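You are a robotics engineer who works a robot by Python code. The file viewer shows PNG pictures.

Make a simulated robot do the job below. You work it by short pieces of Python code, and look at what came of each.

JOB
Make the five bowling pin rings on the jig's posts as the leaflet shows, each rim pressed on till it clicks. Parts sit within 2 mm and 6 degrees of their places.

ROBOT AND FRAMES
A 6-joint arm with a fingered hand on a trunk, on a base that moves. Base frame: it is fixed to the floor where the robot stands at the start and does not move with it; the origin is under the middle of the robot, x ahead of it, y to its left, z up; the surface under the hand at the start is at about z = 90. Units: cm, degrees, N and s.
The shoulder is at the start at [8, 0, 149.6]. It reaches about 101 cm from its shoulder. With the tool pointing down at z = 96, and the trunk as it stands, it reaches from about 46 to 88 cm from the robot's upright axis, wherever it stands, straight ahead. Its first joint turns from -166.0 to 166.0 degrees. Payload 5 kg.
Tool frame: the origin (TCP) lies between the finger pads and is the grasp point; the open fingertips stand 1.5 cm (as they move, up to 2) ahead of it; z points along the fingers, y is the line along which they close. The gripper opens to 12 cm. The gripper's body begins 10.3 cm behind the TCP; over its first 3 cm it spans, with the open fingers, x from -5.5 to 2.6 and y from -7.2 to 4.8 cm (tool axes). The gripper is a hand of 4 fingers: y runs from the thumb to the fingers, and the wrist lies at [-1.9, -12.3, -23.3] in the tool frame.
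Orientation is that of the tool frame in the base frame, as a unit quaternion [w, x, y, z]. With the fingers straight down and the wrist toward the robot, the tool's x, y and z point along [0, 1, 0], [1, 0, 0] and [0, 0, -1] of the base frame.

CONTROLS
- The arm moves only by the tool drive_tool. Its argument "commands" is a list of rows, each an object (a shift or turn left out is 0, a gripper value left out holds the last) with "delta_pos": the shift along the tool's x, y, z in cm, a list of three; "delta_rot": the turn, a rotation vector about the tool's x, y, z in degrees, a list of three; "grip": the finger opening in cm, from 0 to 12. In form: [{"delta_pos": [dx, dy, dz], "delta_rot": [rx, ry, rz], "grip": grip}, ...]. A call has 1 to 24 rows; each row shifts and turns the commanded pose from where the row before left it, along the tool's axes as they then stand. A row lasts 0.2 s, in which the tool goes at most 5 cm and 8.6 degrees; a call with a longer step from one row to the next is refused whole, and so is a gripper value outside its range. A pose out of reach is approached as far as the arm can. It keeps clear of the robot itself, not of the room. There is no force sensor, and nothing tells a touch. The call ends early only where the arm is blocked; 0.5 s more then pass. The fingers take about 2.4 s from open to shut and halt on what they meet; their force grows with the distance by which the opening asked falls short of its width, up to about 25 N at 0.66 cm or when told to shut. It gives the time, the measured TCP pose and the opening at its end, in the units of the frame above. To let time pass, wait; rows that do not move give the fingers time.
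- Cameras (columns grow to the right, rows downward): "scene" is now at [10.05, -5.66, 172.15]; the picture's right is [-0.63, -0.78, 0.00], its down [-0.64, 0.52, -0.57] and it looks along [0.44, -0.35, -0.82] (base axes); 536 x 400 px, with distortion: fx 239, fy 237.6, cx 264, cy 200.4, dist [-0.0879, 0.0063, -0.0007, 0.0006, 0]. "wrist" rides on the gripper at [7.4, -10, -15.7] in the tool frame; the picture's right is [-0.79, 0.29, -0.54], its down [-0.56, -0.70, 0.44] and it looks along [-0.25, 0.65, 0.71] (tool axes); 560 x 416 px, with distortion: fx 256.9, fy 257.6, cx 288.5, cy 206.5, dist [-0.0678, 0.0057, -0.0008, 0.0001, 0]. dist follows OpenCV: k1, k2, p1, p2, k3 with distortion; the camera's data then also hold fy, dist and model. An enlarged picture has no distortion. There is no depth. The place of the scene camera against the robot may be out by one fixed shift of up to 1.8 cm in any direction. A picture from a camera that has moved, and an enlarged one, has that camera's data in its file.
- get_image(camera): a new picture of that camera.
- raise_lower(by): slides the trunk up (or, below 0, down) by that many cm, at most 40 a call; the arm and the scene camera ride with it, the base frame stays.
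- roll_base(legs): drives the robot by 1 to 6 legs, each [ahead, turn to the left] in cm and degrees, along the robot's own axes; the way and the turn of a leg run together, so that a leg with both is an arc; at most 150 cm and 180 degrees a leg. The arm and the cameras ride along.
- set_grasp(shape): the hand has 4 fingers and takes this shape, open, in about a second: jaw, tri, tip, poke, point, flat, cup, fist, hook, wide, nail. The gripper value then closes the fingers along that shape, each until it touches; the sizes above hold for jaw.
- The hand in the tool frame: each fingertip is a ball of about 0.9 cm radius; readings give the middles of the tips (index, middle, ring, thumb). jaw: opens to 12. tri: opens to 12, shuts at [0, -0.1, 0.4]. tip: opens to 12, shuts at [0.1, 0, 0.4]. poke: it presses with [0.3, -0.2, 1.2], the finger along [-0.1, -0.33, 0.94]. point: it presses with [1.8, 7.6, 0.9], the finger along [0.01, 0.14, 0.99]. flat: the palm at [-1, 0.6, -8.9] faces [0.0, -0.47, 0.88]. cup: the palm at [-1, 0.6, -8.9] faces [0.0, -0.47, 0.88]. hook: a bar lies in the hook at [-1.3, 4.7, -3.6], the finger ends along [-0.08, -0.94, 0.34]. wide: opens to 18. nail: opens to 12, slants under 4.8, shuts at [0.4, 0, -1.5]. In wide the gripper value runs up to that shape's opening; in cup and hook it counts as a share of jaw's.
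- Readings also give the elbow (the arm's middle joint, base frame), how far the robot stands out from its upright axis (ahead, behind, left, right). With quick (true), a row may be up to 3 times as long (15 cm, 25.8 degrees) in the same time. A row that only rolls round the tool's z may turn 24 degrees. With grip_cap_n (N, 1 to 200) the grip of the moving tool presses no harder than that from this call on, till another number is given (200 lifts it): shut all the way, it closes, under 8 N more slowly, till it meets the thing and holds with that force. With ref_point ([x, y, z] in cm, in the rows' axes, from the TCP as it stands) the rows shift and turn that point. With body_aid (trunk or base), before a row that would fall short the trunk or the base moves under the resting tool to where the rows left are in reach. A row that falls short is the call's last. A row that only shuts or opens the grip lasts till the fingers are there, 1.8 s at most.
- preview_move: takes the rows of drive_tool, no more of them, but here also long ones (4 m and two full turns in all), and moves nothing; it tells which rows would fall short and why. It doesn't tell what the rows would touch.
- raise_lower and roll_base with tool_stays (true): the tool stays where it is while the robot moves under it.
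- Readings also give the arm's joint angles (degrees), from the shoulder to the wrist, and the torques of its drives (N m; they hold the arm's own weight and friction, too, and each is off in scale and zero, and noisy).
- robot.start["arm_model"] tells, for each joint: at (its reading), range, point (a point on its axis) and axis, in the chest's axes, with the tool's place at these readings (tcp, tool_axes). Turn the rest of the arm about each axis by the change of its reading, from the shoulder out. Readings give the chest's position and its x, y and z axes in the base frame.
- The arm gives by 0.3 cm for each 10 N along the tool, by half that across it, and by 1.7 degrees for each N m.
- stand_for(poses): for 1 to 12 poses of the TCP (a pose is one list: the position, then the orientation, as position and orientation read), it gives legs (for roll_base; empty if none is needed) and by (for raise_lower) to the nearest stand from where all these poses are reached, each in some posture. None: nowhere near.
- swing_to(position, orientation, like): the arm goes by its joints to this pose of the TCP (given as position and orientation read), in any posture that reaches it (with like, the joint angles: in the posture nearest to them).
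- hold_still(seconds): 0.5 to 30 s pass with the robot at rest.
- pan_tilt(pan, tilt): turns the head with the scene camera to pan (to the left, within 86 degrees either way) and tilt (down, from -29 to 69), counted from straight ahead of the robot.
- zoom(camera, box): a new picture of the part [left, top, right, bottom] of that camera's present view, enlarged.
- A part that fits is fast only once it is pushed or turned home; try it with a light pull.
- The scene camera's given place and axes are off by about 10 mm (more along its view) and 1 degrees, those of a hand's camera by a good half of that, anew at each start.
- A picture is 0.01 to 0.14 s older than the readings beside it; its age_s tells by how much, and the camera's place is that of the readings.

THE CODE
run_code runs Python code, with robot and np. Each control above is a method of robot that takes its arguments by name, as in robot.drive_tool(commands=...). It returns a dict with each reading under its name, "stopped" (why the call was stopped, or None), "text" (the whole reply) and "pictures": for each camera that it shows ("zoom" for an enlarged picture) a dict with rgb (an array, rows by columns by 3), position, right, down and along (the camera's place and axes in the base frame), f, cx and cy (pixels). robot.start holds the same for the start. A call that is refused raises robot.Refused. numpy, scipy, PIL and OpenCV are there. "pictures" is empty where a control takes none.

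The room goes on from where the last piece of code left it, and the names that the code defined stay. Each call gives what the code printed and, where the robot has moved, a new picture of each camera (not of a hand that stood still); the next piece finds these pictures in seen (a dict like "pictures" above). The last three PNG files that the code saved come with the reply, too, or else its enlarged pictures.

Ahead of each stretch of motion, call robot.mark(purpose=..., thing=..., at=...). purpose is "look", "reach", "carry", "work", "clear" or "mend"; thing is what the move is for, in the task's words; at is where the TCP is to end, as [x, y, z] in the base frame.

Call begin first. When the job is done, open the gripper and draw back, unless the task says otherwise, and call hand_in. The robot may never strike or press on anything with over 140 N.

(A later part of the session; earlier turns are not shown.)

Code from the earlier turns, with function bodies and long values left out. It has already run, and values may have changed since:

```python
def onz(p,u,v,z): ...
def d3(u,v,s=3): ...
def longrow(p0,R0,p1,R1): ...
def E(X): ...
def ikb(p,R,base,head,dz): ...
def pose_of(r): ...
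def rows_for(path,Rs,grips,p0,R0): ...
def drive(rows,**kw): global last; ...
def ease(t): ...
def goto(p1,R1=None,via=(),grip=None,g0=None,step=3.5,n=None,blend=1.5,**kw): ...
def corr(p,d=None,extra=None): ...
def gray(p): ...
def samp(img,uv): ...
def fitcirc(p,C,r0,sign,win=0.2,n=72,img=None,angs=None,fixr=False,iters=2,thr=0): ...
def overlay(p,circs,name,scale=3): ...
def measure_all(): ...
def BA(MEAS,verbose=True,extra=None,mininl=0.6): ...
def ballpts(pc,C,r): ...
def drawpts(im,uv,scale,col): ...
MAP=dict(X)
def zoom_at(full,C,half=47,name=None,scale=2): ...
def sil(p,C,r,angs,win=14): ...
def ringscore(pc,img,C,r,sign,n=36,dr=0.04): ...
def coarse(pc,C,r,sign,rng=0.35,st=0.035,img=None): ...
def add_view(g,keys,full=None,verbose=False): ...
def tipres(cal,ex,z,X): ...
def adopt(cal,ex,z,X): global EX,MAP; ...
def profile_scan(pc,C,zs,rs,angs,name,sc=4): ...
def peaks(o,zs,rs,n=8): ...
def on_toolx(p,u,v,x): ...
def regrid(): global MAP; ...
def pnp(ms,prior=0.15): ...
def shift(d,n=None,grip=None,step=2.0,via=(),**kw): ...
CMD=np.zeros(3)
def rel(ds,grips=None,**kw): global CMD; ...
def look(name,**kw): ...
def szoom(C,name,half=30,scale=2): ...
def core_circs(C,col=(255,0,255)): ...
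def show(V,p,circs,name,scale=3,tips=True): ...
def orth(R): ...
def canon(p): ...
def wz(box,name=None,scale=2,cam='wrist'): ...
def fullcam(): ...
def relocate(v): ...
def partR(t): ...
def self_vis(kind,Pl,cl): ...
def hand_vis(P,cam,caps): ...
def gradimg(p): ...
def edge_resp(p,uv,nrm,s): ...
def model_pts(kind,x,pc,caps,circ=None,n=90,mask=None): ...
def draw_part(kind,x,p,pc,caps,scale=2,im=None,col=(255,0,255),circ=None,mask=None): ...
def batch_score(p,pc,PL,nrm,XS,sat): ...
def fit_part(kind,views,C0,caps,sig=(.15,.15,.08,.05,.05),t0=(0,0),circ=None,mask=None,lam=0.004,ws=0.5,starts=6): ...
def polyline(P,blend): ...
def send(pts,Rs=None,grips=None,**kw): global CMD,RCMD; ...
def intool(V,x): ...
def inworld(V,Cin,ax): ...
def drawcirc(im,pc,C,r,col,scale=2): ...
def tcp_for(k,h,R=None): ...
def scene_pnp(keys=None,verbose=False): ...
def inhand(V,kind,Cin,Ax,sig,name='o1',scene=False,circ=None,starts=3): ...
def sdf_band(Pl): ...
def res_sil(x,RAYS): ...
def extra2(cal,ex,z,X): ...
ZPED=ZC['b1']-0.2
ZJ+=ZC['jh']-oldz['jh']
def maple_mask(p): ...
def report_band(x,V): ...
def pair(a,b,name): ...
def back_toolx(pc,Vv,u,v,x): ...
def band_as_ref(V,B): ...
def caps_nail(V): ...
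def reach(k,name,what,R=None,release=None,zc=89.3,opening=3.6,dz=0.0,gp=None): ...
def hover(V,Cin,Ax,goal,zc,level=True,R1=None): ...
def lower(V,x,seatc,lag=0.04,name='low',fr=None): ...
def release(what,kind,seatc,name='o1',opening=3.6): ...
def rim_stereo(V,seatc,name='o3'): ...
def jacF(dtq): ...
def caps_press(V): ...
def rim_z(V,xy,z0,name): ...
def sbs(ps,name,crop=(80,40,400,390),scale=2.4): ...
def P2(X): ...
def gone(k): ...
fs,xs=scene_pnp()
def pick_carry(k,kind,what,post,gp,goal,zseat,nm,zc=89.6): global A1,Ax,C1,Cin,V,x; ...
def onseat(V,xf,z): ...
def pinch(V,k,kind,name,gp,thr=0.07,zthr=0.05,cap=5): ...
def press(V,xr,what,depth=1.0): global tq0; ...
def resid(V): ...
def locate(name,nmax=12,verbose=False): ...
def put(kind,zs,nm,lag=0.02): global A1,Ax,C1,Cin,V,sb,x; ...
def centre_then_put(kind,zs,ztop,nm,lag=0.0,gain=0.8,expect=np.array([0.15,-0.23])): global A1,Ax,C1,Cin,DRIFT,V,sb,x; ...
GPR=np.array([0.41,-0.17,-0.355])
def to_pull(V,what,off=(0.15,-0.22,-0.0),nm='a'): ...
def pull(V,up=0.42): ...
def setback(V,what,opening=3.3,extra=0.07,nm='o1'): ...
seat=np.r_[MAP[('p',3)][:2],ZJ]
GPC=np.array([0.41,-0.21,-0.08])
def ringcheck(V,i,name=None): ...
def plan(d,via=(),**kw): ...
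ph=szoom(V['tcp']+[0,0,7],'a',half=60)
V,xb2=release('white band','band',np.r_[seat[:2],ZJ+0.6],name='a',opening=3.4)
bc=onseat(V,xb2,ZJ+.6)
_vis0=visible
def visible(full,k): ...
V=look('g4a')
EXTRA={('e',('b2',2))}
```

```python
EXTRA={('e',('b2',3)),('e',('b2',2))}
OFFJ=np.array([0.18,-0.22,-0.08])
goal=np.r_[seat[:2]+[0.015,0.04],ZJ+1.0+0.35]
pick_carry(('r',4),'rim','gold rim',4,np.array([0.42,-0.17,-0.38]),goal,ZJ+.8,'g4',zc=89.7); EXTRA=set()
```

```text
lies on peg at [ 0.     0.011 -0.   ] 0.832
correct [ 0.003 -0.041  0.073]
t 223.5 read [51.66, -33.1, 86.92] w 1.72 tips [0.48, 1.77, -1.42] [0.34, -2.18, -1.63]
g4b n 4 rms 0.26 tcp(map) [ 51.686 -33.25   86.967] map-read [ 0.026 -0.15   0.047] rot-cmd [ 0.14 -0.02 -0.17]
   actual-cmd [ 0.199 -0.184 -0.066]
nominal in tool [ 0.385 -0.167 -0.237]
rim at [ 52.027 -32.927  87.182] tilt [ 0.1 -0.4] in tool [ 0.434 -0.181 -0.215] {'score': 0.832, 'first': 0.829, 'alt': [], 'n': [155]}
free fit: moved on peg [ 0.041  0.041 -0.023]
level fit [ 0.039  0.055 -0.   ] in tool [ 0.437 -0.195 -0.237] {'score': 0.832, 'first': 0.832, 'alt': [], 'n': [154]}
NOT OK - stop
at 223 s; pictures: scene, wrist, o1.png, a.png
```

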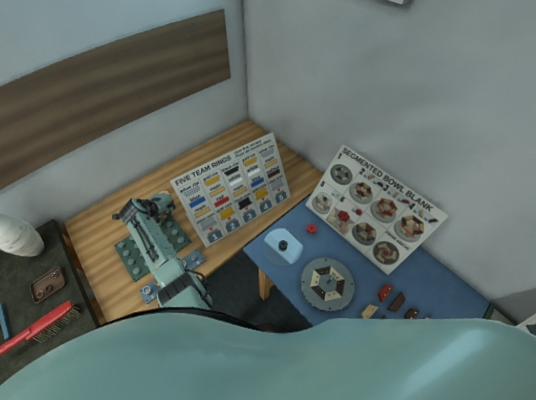

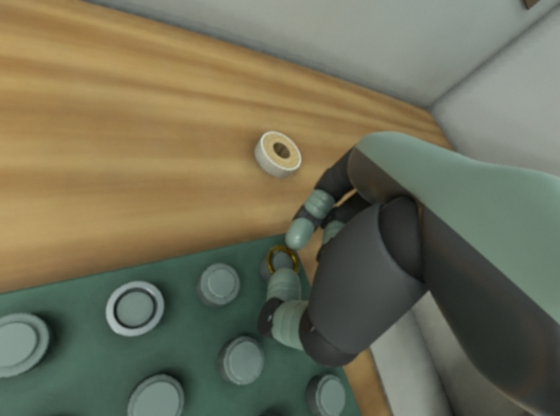

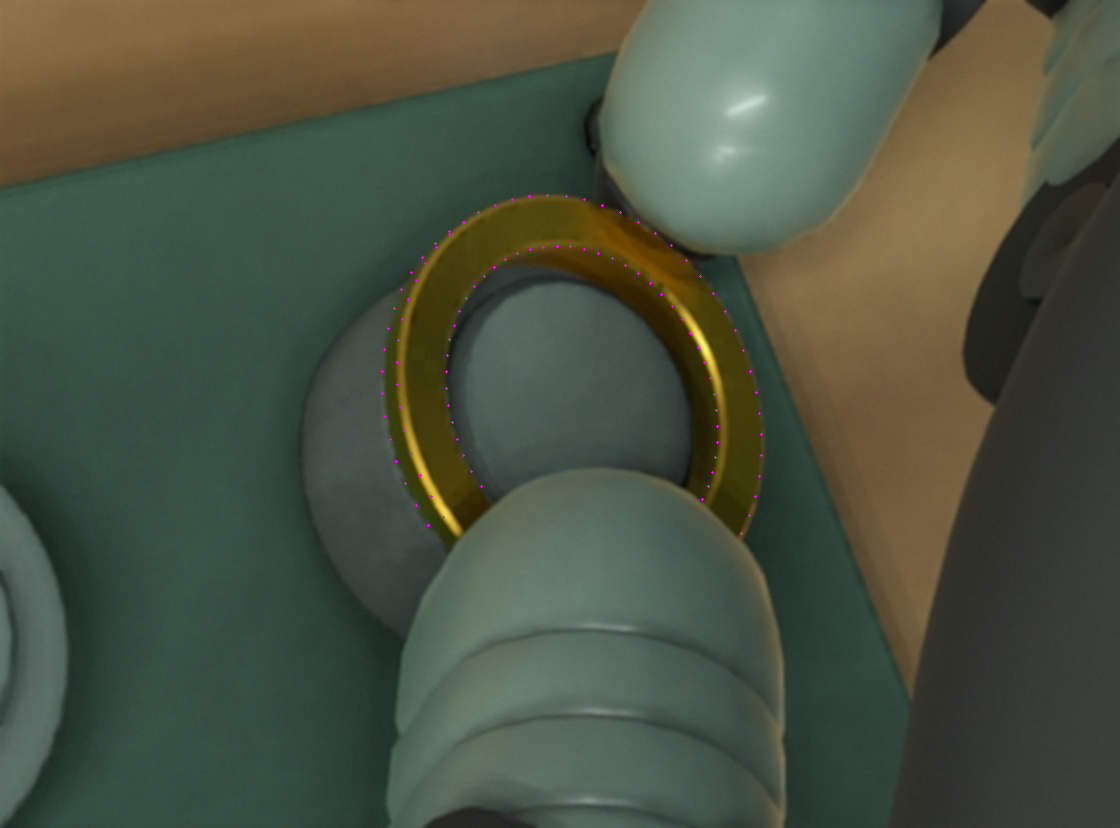

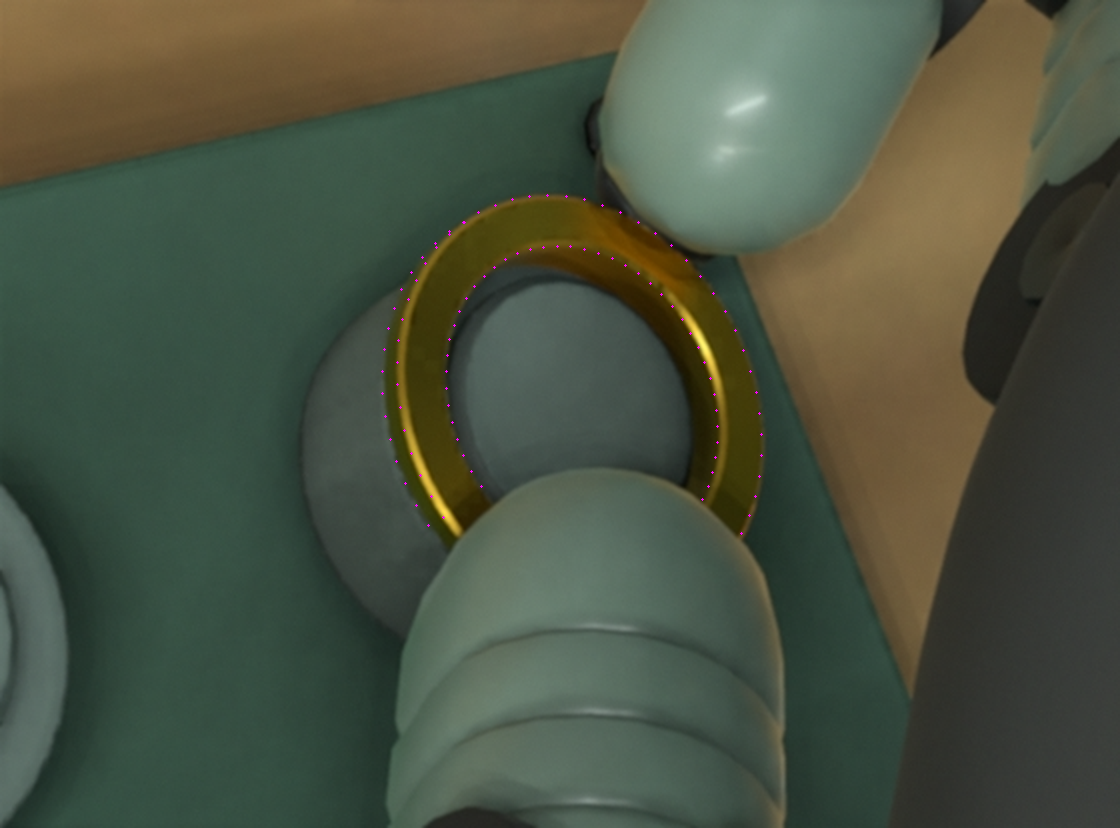

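```python
robot.mark(purpose='mend',thing='grip the gold rim lower',at=[float(v) for v in V['tcp']-[0,0,0.13]])
EXTRA={('e',('b2',3)),('e',('b2',2))}
c0=CMD.copy(); send([c0,c0-[0,0,.12],c0-[0,0,.12]],grips=[2.6,None,None])
V=look('g4a2'); print('rim bottom in tool',V['R'].T@(np.r_[MAP[('r',4)][:2]+[.04,.05],ZPED]-V['tcp']))
p=zoom_at(V['full'],np.r_[MAP[('r',4)][:2],ZPED+.2],name='o1')
```

```text
t 225.0 read [51.73, -33.24, 86.74] w 2.71 tips [0.42, 2.34, -1.52] [0.3, -2.31, -1.61]
g4a2 n 4 rms 0.19 tcp(map) [ 51.73  -33.323  86.78 ] map-read [ 0.    -0.083  0.04 ] rot-cmd [ 0.35 -0.01 -0.18]
   actual-cmd [ 0.244 -0.256 -0.133]
rim bottom in tool [ 0.421 -0.276 -0.422]
at 225 s; pictures: scene, wrist, o1.png
```

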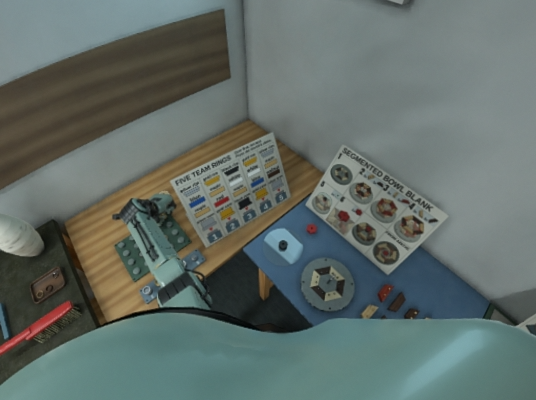

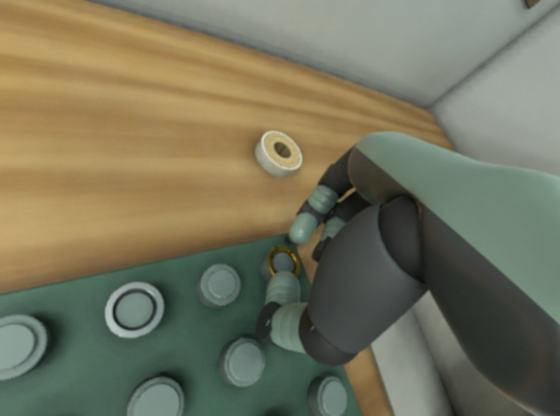

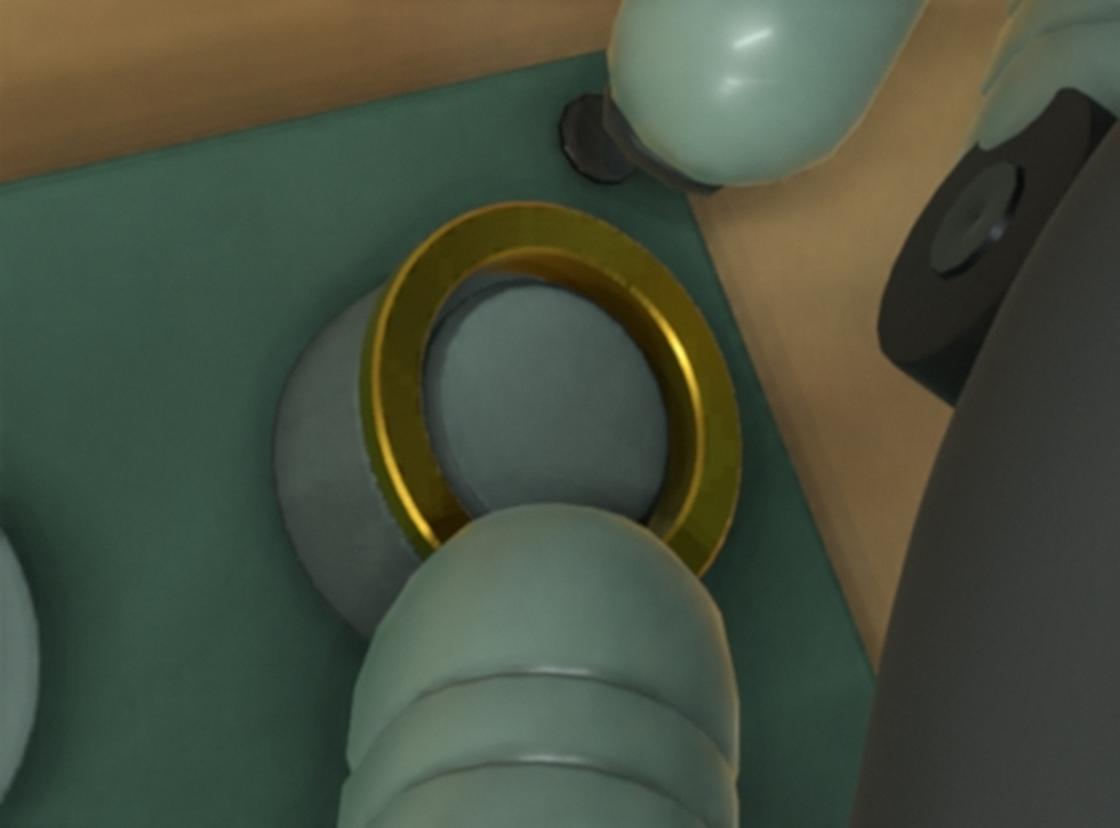

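```python
robot.mark(purpose='reach',thing='gold rim',at=[float(v) for v in V['tcp']])
pick_carry(('r',4),'rim','gold rim',4,np.array([0.42,-0.23,-0.395]),goal,ZJ+.8,'g4',zc=89.7); EXTRA=set()
```

```text
lies on peg at [ 0.027  0.076 -0.   ] 0.831
no correction [-0.002 -0.074 -0.027]
t 226.5 read [51.72, -33.22, 86.75] w 1.85 tips [0.44, 1.83, -1.47] [0.38, -2.1, -1.63]
g4b n 4 rms 0.20 tcp(map) [ 51.716 -33.292  86.8  ] map-read [-0.004 -0.072  0.05 ] rot-cmd [ 0.34 -0.01 -0.17]
   actual-cmd [ 0.23  -0.226 -0.113]
nominal in tool [ 0.42  -0.27  -0.403]
rim at [ 52.017 -32.998  87.226] tilt [0.4 0.1] in tool [ 0.386 -0.171 -0.424] {'score': 0.812, 'first': 0.814, 'alt': [], 'n': [153]}
free fit: moved on peg [ 0.031 -0.03   0.021]
level fit [ 0.028 -0.047  0.   ] in tool [ 0.377 -0.156 -0.404] {'score': 0.814, 'first': 0.814, 'alt': [], 'n': [153]}
13 rows [-19.452  13.902   1.713]
t 229.7 read [32.29, -19.23, 88.58] w 1.85 tips [0.52, 1.71, -1.44] [0.38, -2.1, -1.63]
g4c n 7 rms 0.71 tcp(map) [ 32.327 -19.257  88.575] map-read [ 0.037 -0.027 -0.005] rot-cmd [ 0.21 -0.04 -0.13]
   actual-cmd [ 0.293 -0.093 -0.052]
rim at [ 32.642 -18.946  88.974] tilt [-1.   0.2] in tool [ 0.406 -0.18  -0.397] {'score': 0.823, 'first': 0.82, 'alt': [], 'n': [148]}
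off goal [0.131 0.161 0.022]
at 230 s; pictures: scene, wrist, a.png, o1.png
```

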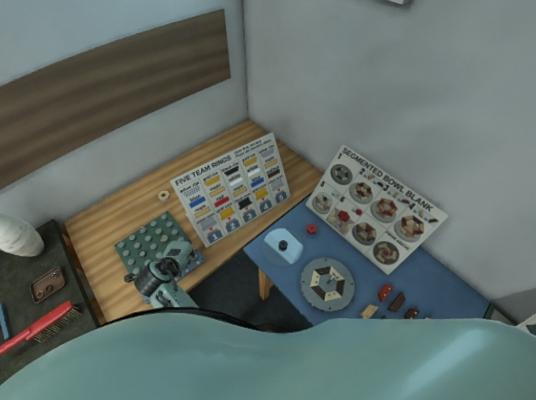

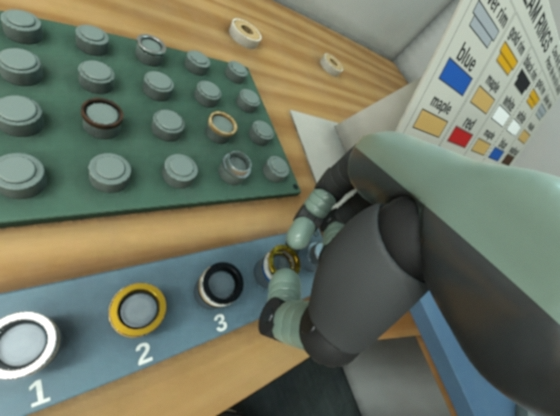

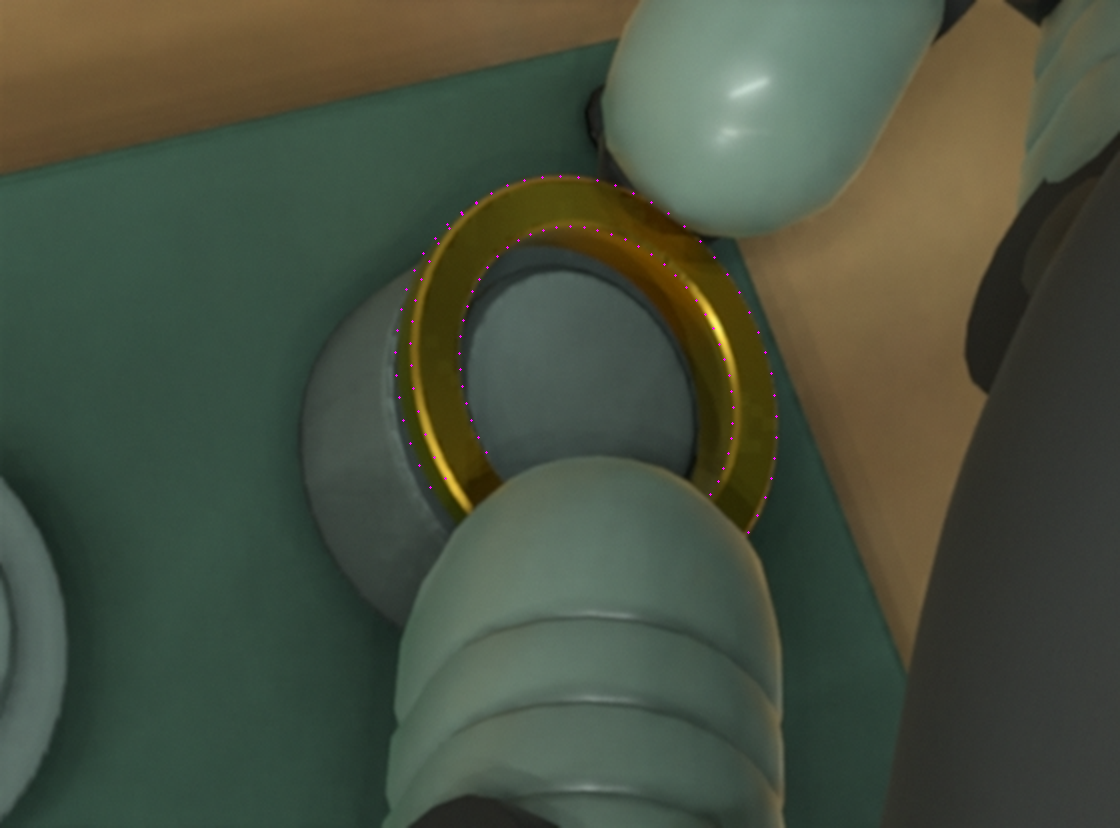

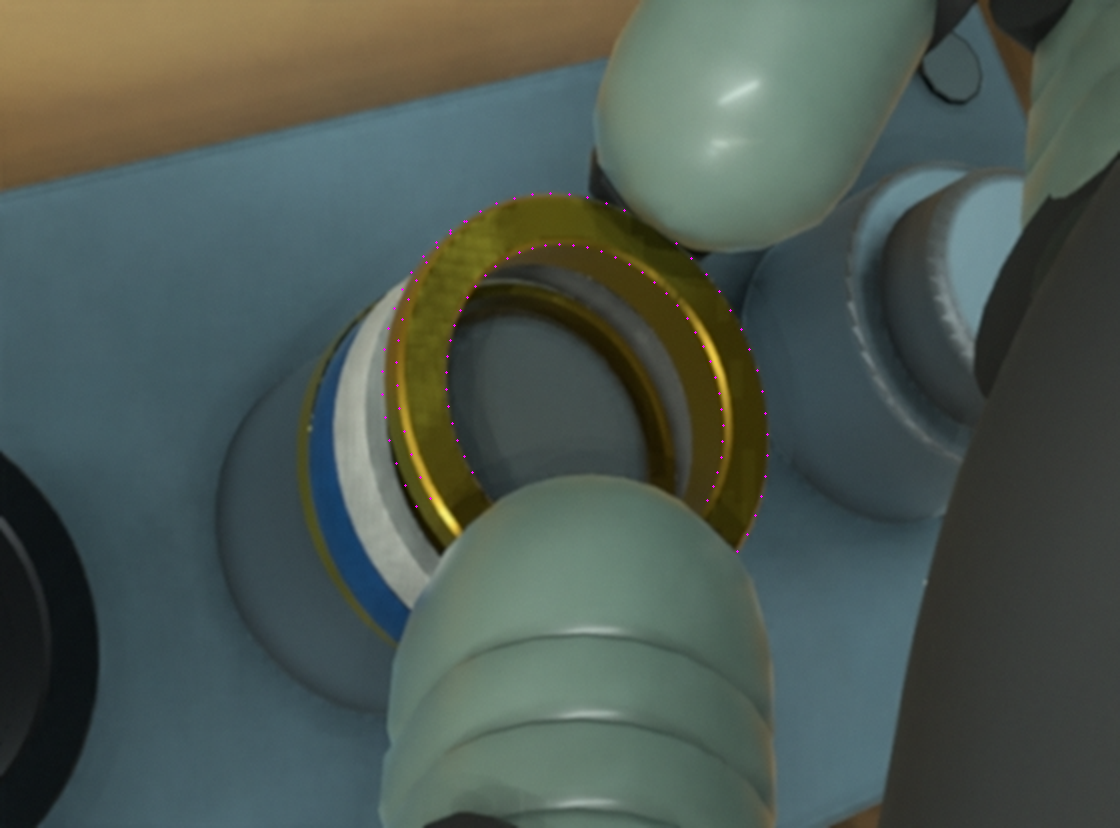

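```python
centre_then_put('rim',ZJ+.85,ZJ+1.0,'g4',expect=np.array([0.19,-0.22]),lag=-0.01)
```

```text
lat [-0.079 -0.097  0.   ] dz 0.23204155666393034
t 230.5 read [32.21, -19.34, 88.36] w 1.85 tips [0.52, 1.71, -1.44] [0.38, -2.1, -1.63]
g4d n 7 rms 0.76 tcp(map) [ 32.271 -19.397  88.27 ] map-read [ 0.061 -0.057 -0.09 ] rot-cmd [ 0.17 -0.11 -0.12]
   actual-cmd [ 0.316 -0.136 -0.124]
rim at [ 32.582 -19.085  88.668] tilt [-1.3 -0.7] in tool [ 0.403 -0.181 -0.396] {'score': 0.825, 'first': 0.825, 'alt': [], 'n': [149]}
off goal [0.071 0.022] over mouth 0.06590160799856903
lateral [-0.008  0.021  0.   ] down 0.2785816204424061
t 231.3 read [32.1, -19.33, 88.08] w 1.87 tips [0.52, 1.71, -1.44] [0.38, -2.1, -1.63]
g4e n 7 rms 0.77 tcp(map) [ 32.2   -19.436  88.066] map-read [ 0.1   -0.106 -0.014] rot-cmd [ 0.24 -0.11 -0.09]
   actual-cmd [ 0.253 -0.196 -0.05 ]
rim at [ 32.515 -19.152  88.446] tilt [-0.5 -1.8] in tool [ 0.397 -0.155 -0.378] {'score': 0.828, 'first': 0.828, 'alt': [], 'n': [148]}
off seat [ 0.004 -0.045 -0.006] slid in hand [-0.006  0.026  0.018]
at 231 s; pictures: scene, wrist, a.png, o1.png
```

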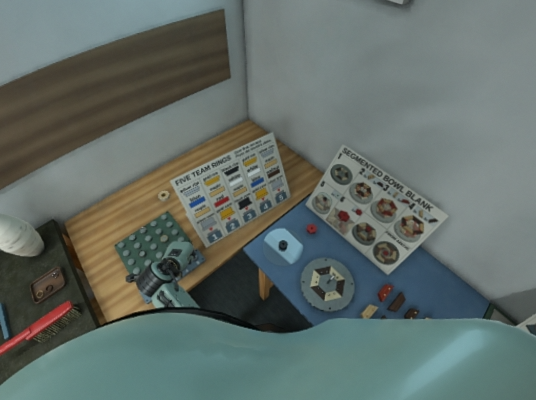

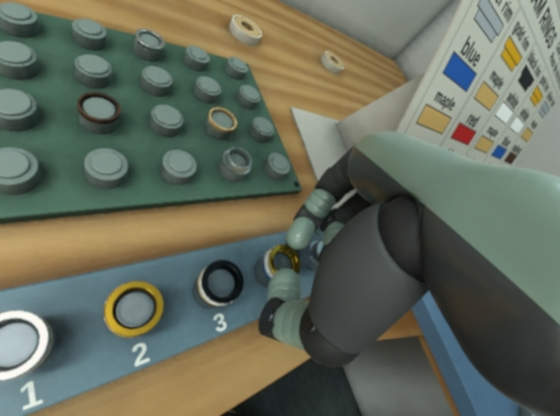

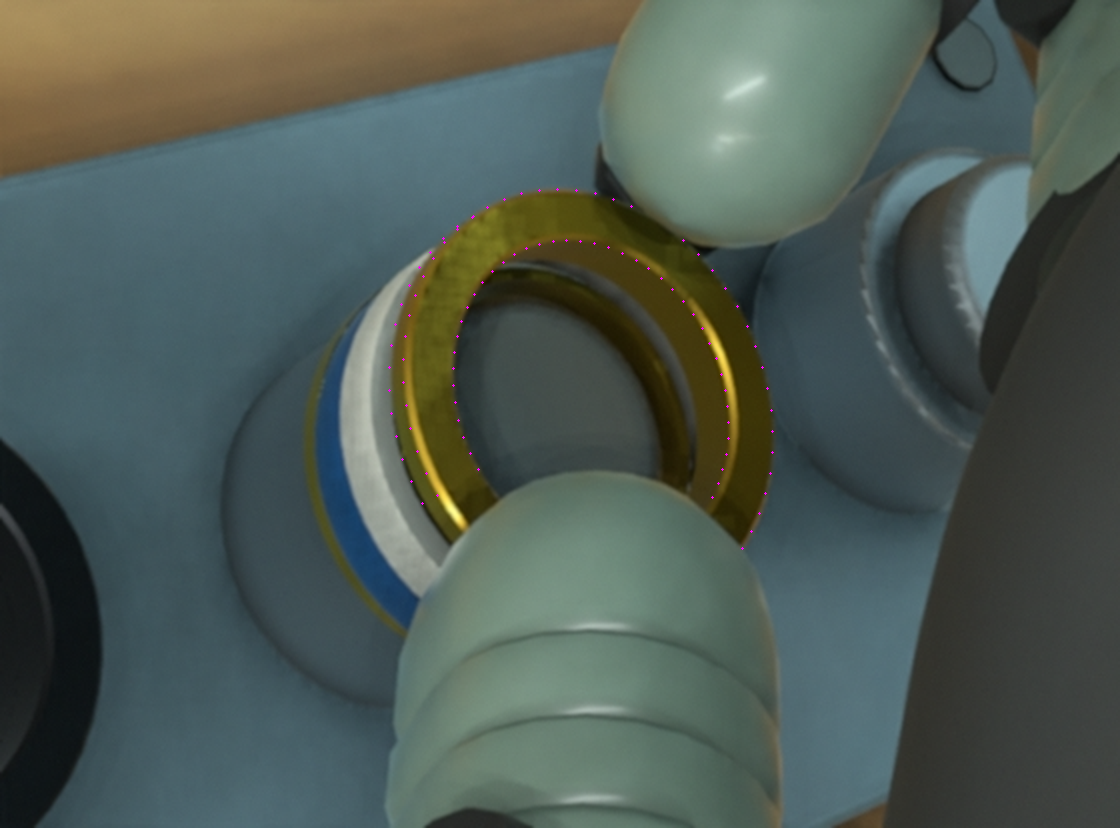

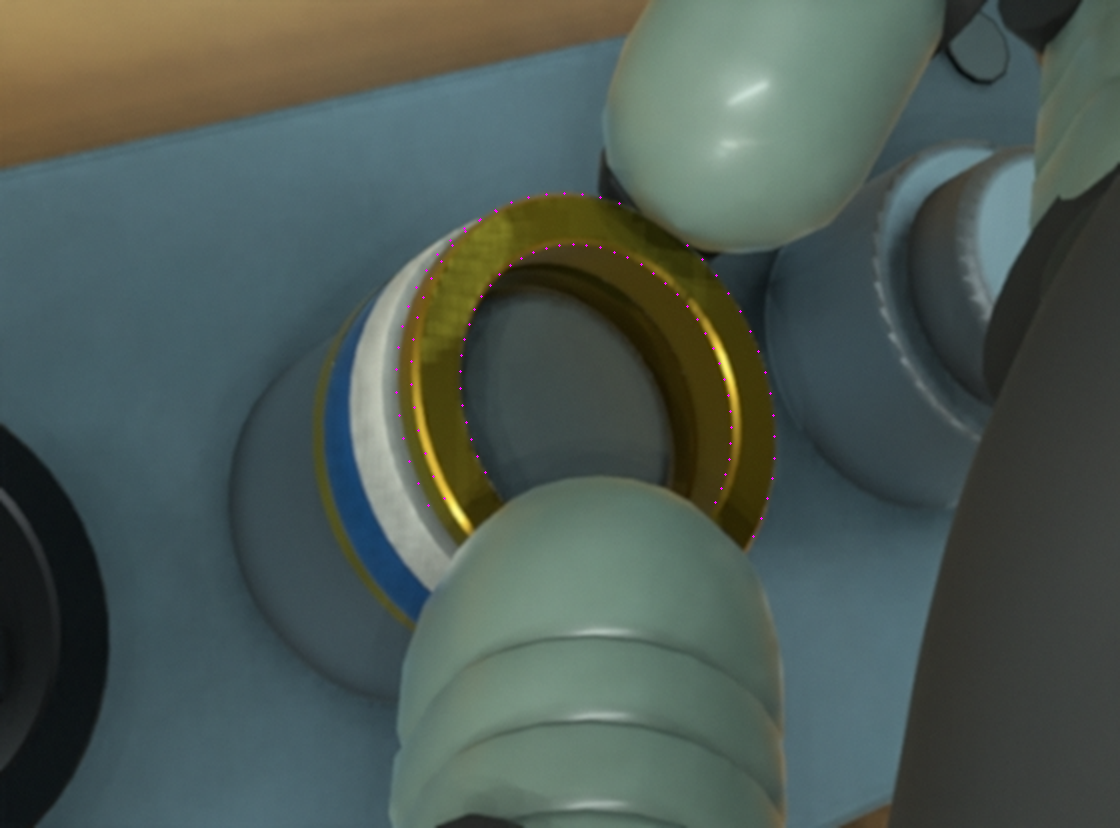

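```python
V,xr=release('gold rim','rim',np.r_[seat[:2],ZJ+0.8],name='a',opening=3.0)
print(onseat(V,xr,ZJ+.85)-seat)
assert np.degrees(np.linalg.norm(xr[3:]))<2.5 and xr[2]-ZJ-.8<0.11 and np.linalg.norm(xr[:2]-seat[:2])<0.09
V=press(V,xr,'gold rim'); xq=rim_z(V,seat[:2],ZJ+.8,'o1')
```

```text
t 232.7 read [32.08, -19.33, 88.04] w 2.98 tips [0.4, 2.37, -1.45] [0.27, -2.6, -1.59]
drop ('th', 3) 0.021
rel n 6 rms 0.47 tcp(map) [ 32.172 -19.43   88.028] map-read [ 0.092 -0.1   -0.012] rot-cmd [ 0.28 -0.08 -0.13]
   actual-cmd [ 0.225 -0.189 -0.087]
gold rim off seat [-0.024 -0.019  0.032] [-0.1 -0.1] {'score': 0.824, 'first': 0.823, 'alt': [], 'n': [185]}
[-0.021 -0.006  0.85 ]
t 235.4 read [32.26, -19.32, 88.7] w 0.57 tips [0.4, 1.21, -1.51] [0.32, -1.26, -1.71]
pre n 7 rms 0.82 tcp(map) [ 32.12  -19.294  88.616] map-read [-0.14   0.026 -0.084] rot-cmd [ 0.29 -0.03 -0.12]
   actual-cmd [ 0.242 -0.152 -0.147]
rim top in tool [ 0.39 -0.   -0.23]
t 237.3 read [32.28, -19.32, 88.14] w 0.63 tips [0.5, 1.14, -1.48] [0.2, -1.3, -1.69]
stopped None force ~ 13.039830658772695
pressed n 7 rms 0.76 tcp(map) [ 32.188 -19.428  88.085] map-read [-0.092 -0.108 -0.055] rot-cmd [ 0.05 -0.56 -0.06]
   actual-cmd [ 0.32  -0.264  0.644]
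past touch (actual) 0.20991816230878158
rim height over seat -0.030 [ 0.024 -0.003] {'score': 0.828, 'first': 0.827, 'alt': [], 'n': [88]}
at 237 s; pictures: scene, wrist, a.png, o1.png
```

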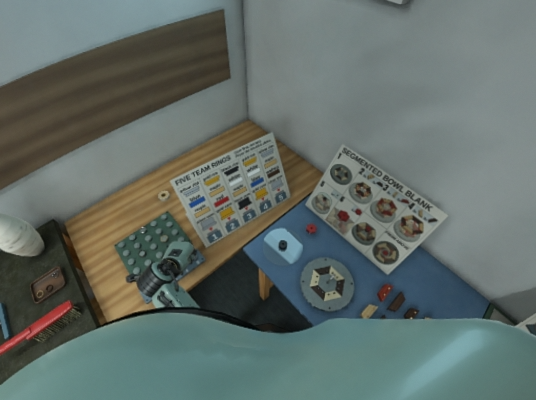

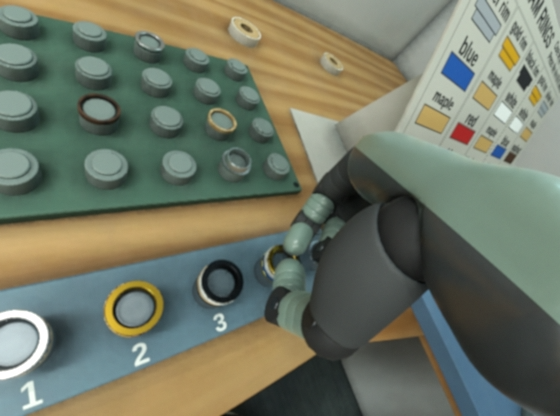

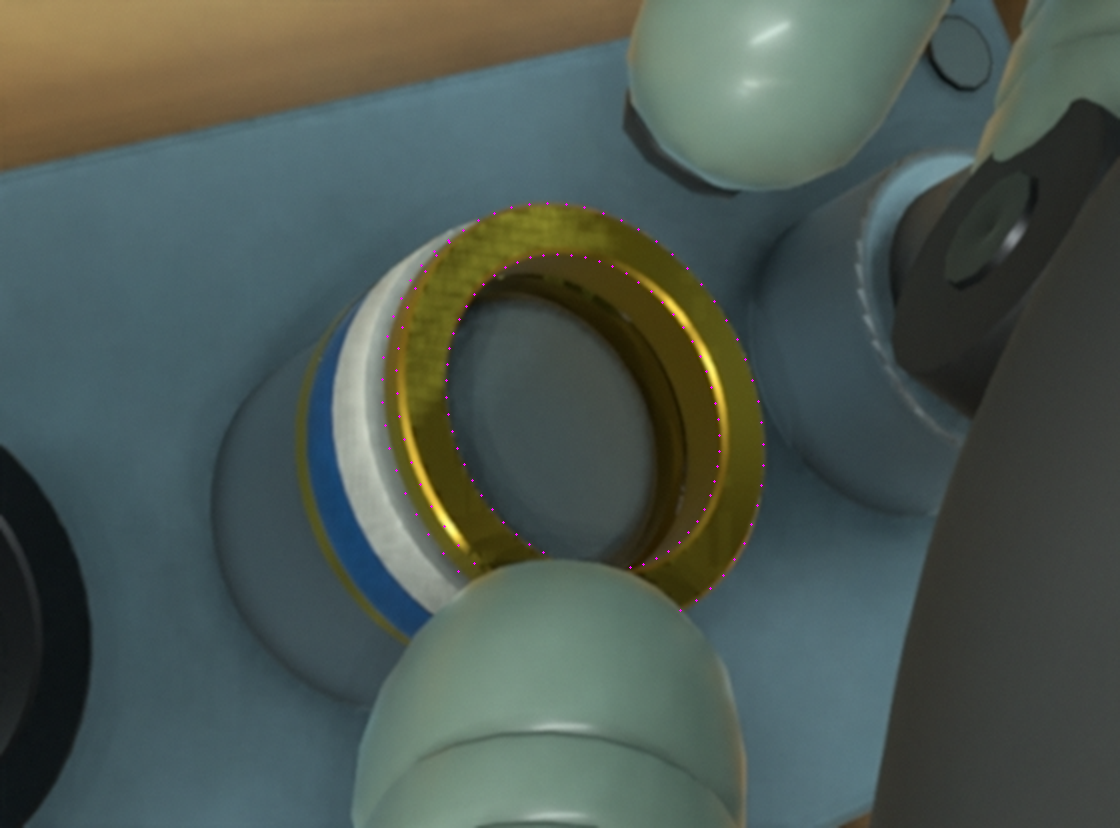

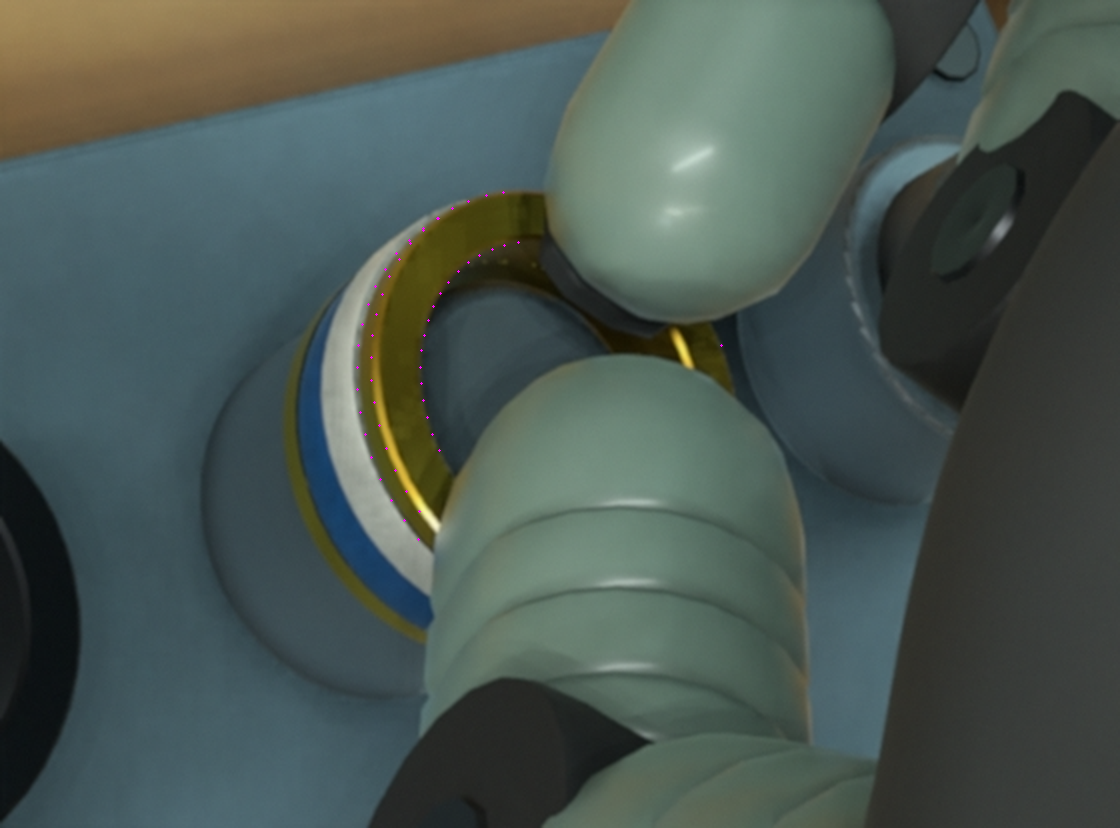

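```python
V=to_pull(V,'gold rim',off=(0.21,-0.21,-0.07))
assert np.degrees(np.linalg.norm(V['xp'][3:]))<2 and np.linalg.norm(V['tcp']-V['tgt'])<0.2
V=pull(V,up=0.38)
```

```text
t 240.0 read [32.18, -19.36, 87.87] w 3.23 tips [0.29, 2.54, -1.49] [0.29, -2.59, -1.65]
pull0 n 8 rms 0.82 tcp(map) [ 32.238 -19.387  87.843] map-read [ 0.058 -0.027 -0.027] rot-cmd [ 0.23 -0.04 -0.1 ]
   actual-cmd [ 0.286 -0.15  -0.159]
off [ 0.076  0.06  -0.089]
rim off seat [ 0.024 -0.019 -0.021] [-0. -0.] {'score': 0.832, 'first': 0.833, 'alt': [], 'n': [190]}
t 242.2 read [32.25, -19.3, 88.31] w 1.72 tips [0.44, 1.64, -1.41] [0.28, -2.04, -1.61]
pull1 n 7 rms 0.84 tcp(map) [ 32.151 -19.443  88.308] map-read [-0.099 -0.143 -0.002] rot-cmd [ 0.23 -0.05 -0.15]
   actual-cmd [ 0.238 -0.176 -0.163]
rim off seat [-0.02   0.009  0.225] [-0.9  0.8] {'score': 0.837, 'first': 0.839, 'alt': [], 'n': [147]}
at 242 s; pictures: scene, wrist, a.png, o1.png
```

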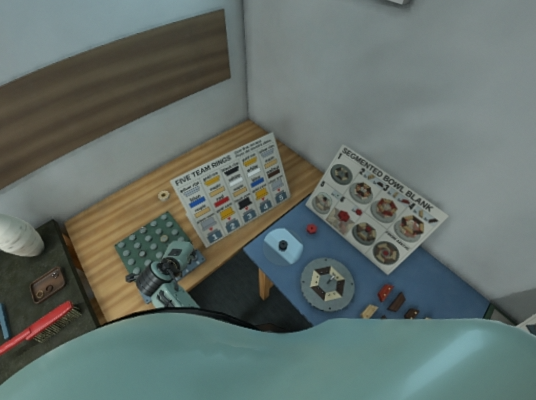

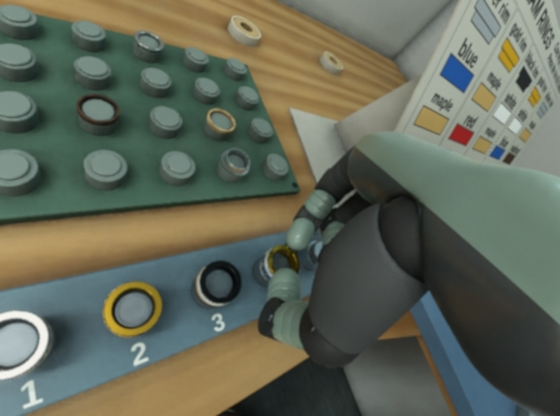

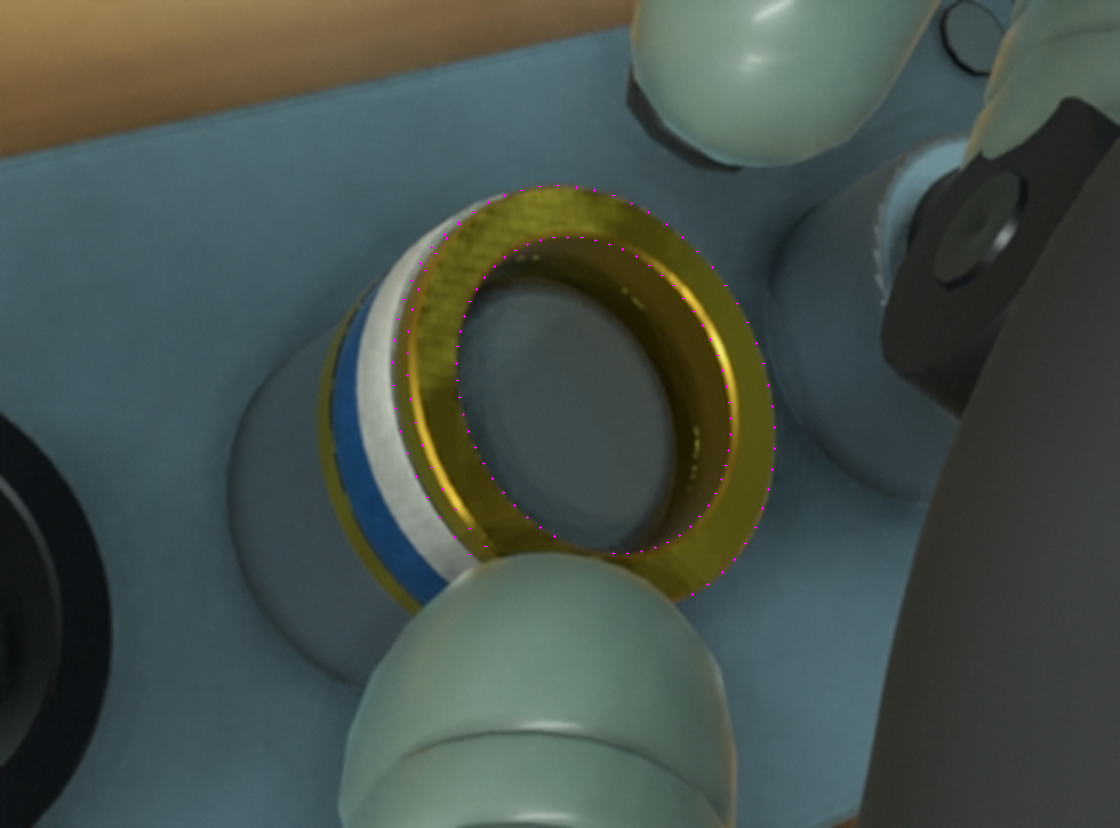

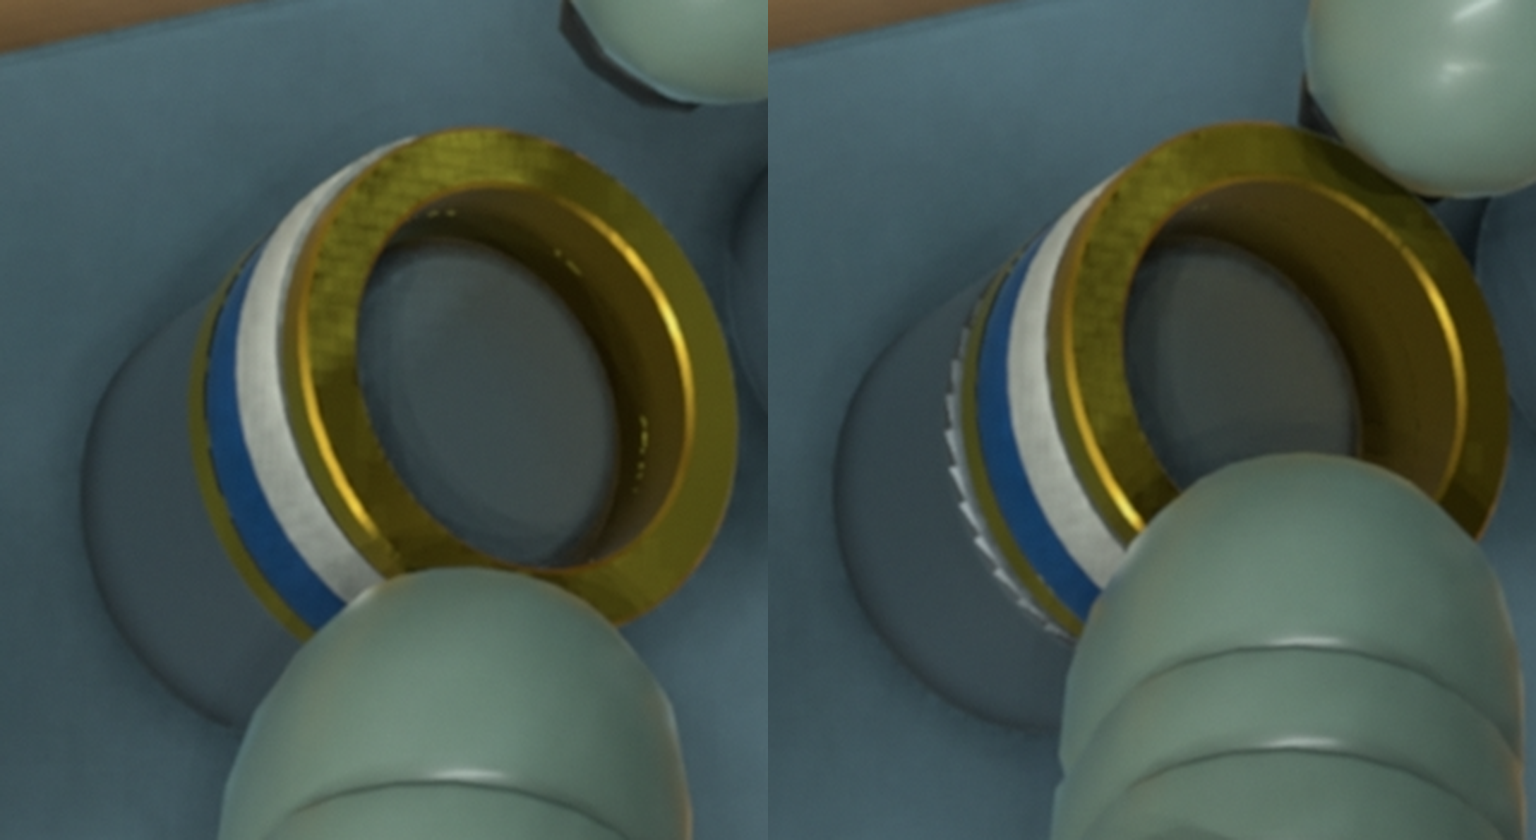

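```python
V,xr=setback(V,'finished ring 4',extra=0.09,nm='a')
assert abs(xr[2]-ZJ-.8)<0.06 and np.degrees(np.linalg.norm(xr[3:]))<1.5
seat=np.r_[MAP[('p',4)][:2],ZJ]; OFF=np.array([0.16,-0.28,-0.11])
V=reach(('c',3),'c5a','silver core',zc=89.8,opening=3.3,gp=GPC)
p=zoom_at(V['full'],np.r_[MAP[('c',3)][:2],ZPED+.3],name='o1')
```

```text
t 243.2 read [32.22, -19.35, 88.1] w 1.72 tips [0.44, 1.64, -1.41] [0.28, -2.04, -1.61]
t 244.5 read [32.22, -19.35, 88.1] w 3.39 tips [0.3, 2.58, -1.44] [0.31, -2.69, -1.6]
drop ('th', 3) 0.024
rel n 8 rms 0.33 tcp(map) [ 32.164 -19.436  88.067] map-read [-0.056 -0.086 -0.033] rot-cmd [ 0.26 -0.05 -0.15]
   actual-cmd [ 0.251 -0.169 -0.088]
finished ring 4 off seat [-0.018  0.015 -0.053] [-0.1 -0.3] {'score': 0.839, 'first': 0.837, 'alt': [], 'n': [186]}
8 rows
t 246.5 read [40.91, -23.38, 87.14] w 3.42 tips [0.3, 2.58, -1.44] [0.31, -2.69, -1.6]
c5a n 10 rms 0.35 tcp(map) [ 40.97  -23.376  87.151] map-read [0.06  0.004 0.011] rot-cmd [ 0.29 -0.01 -0.14]
   actual-cmd [ 0.165 -0.306 -0.084]
off [ 0.005 -0.026  0.026] in tool [-0.004  0.026 -0.026]
at 246 s; pictures: scene, wrist, a.png, o1.png
```

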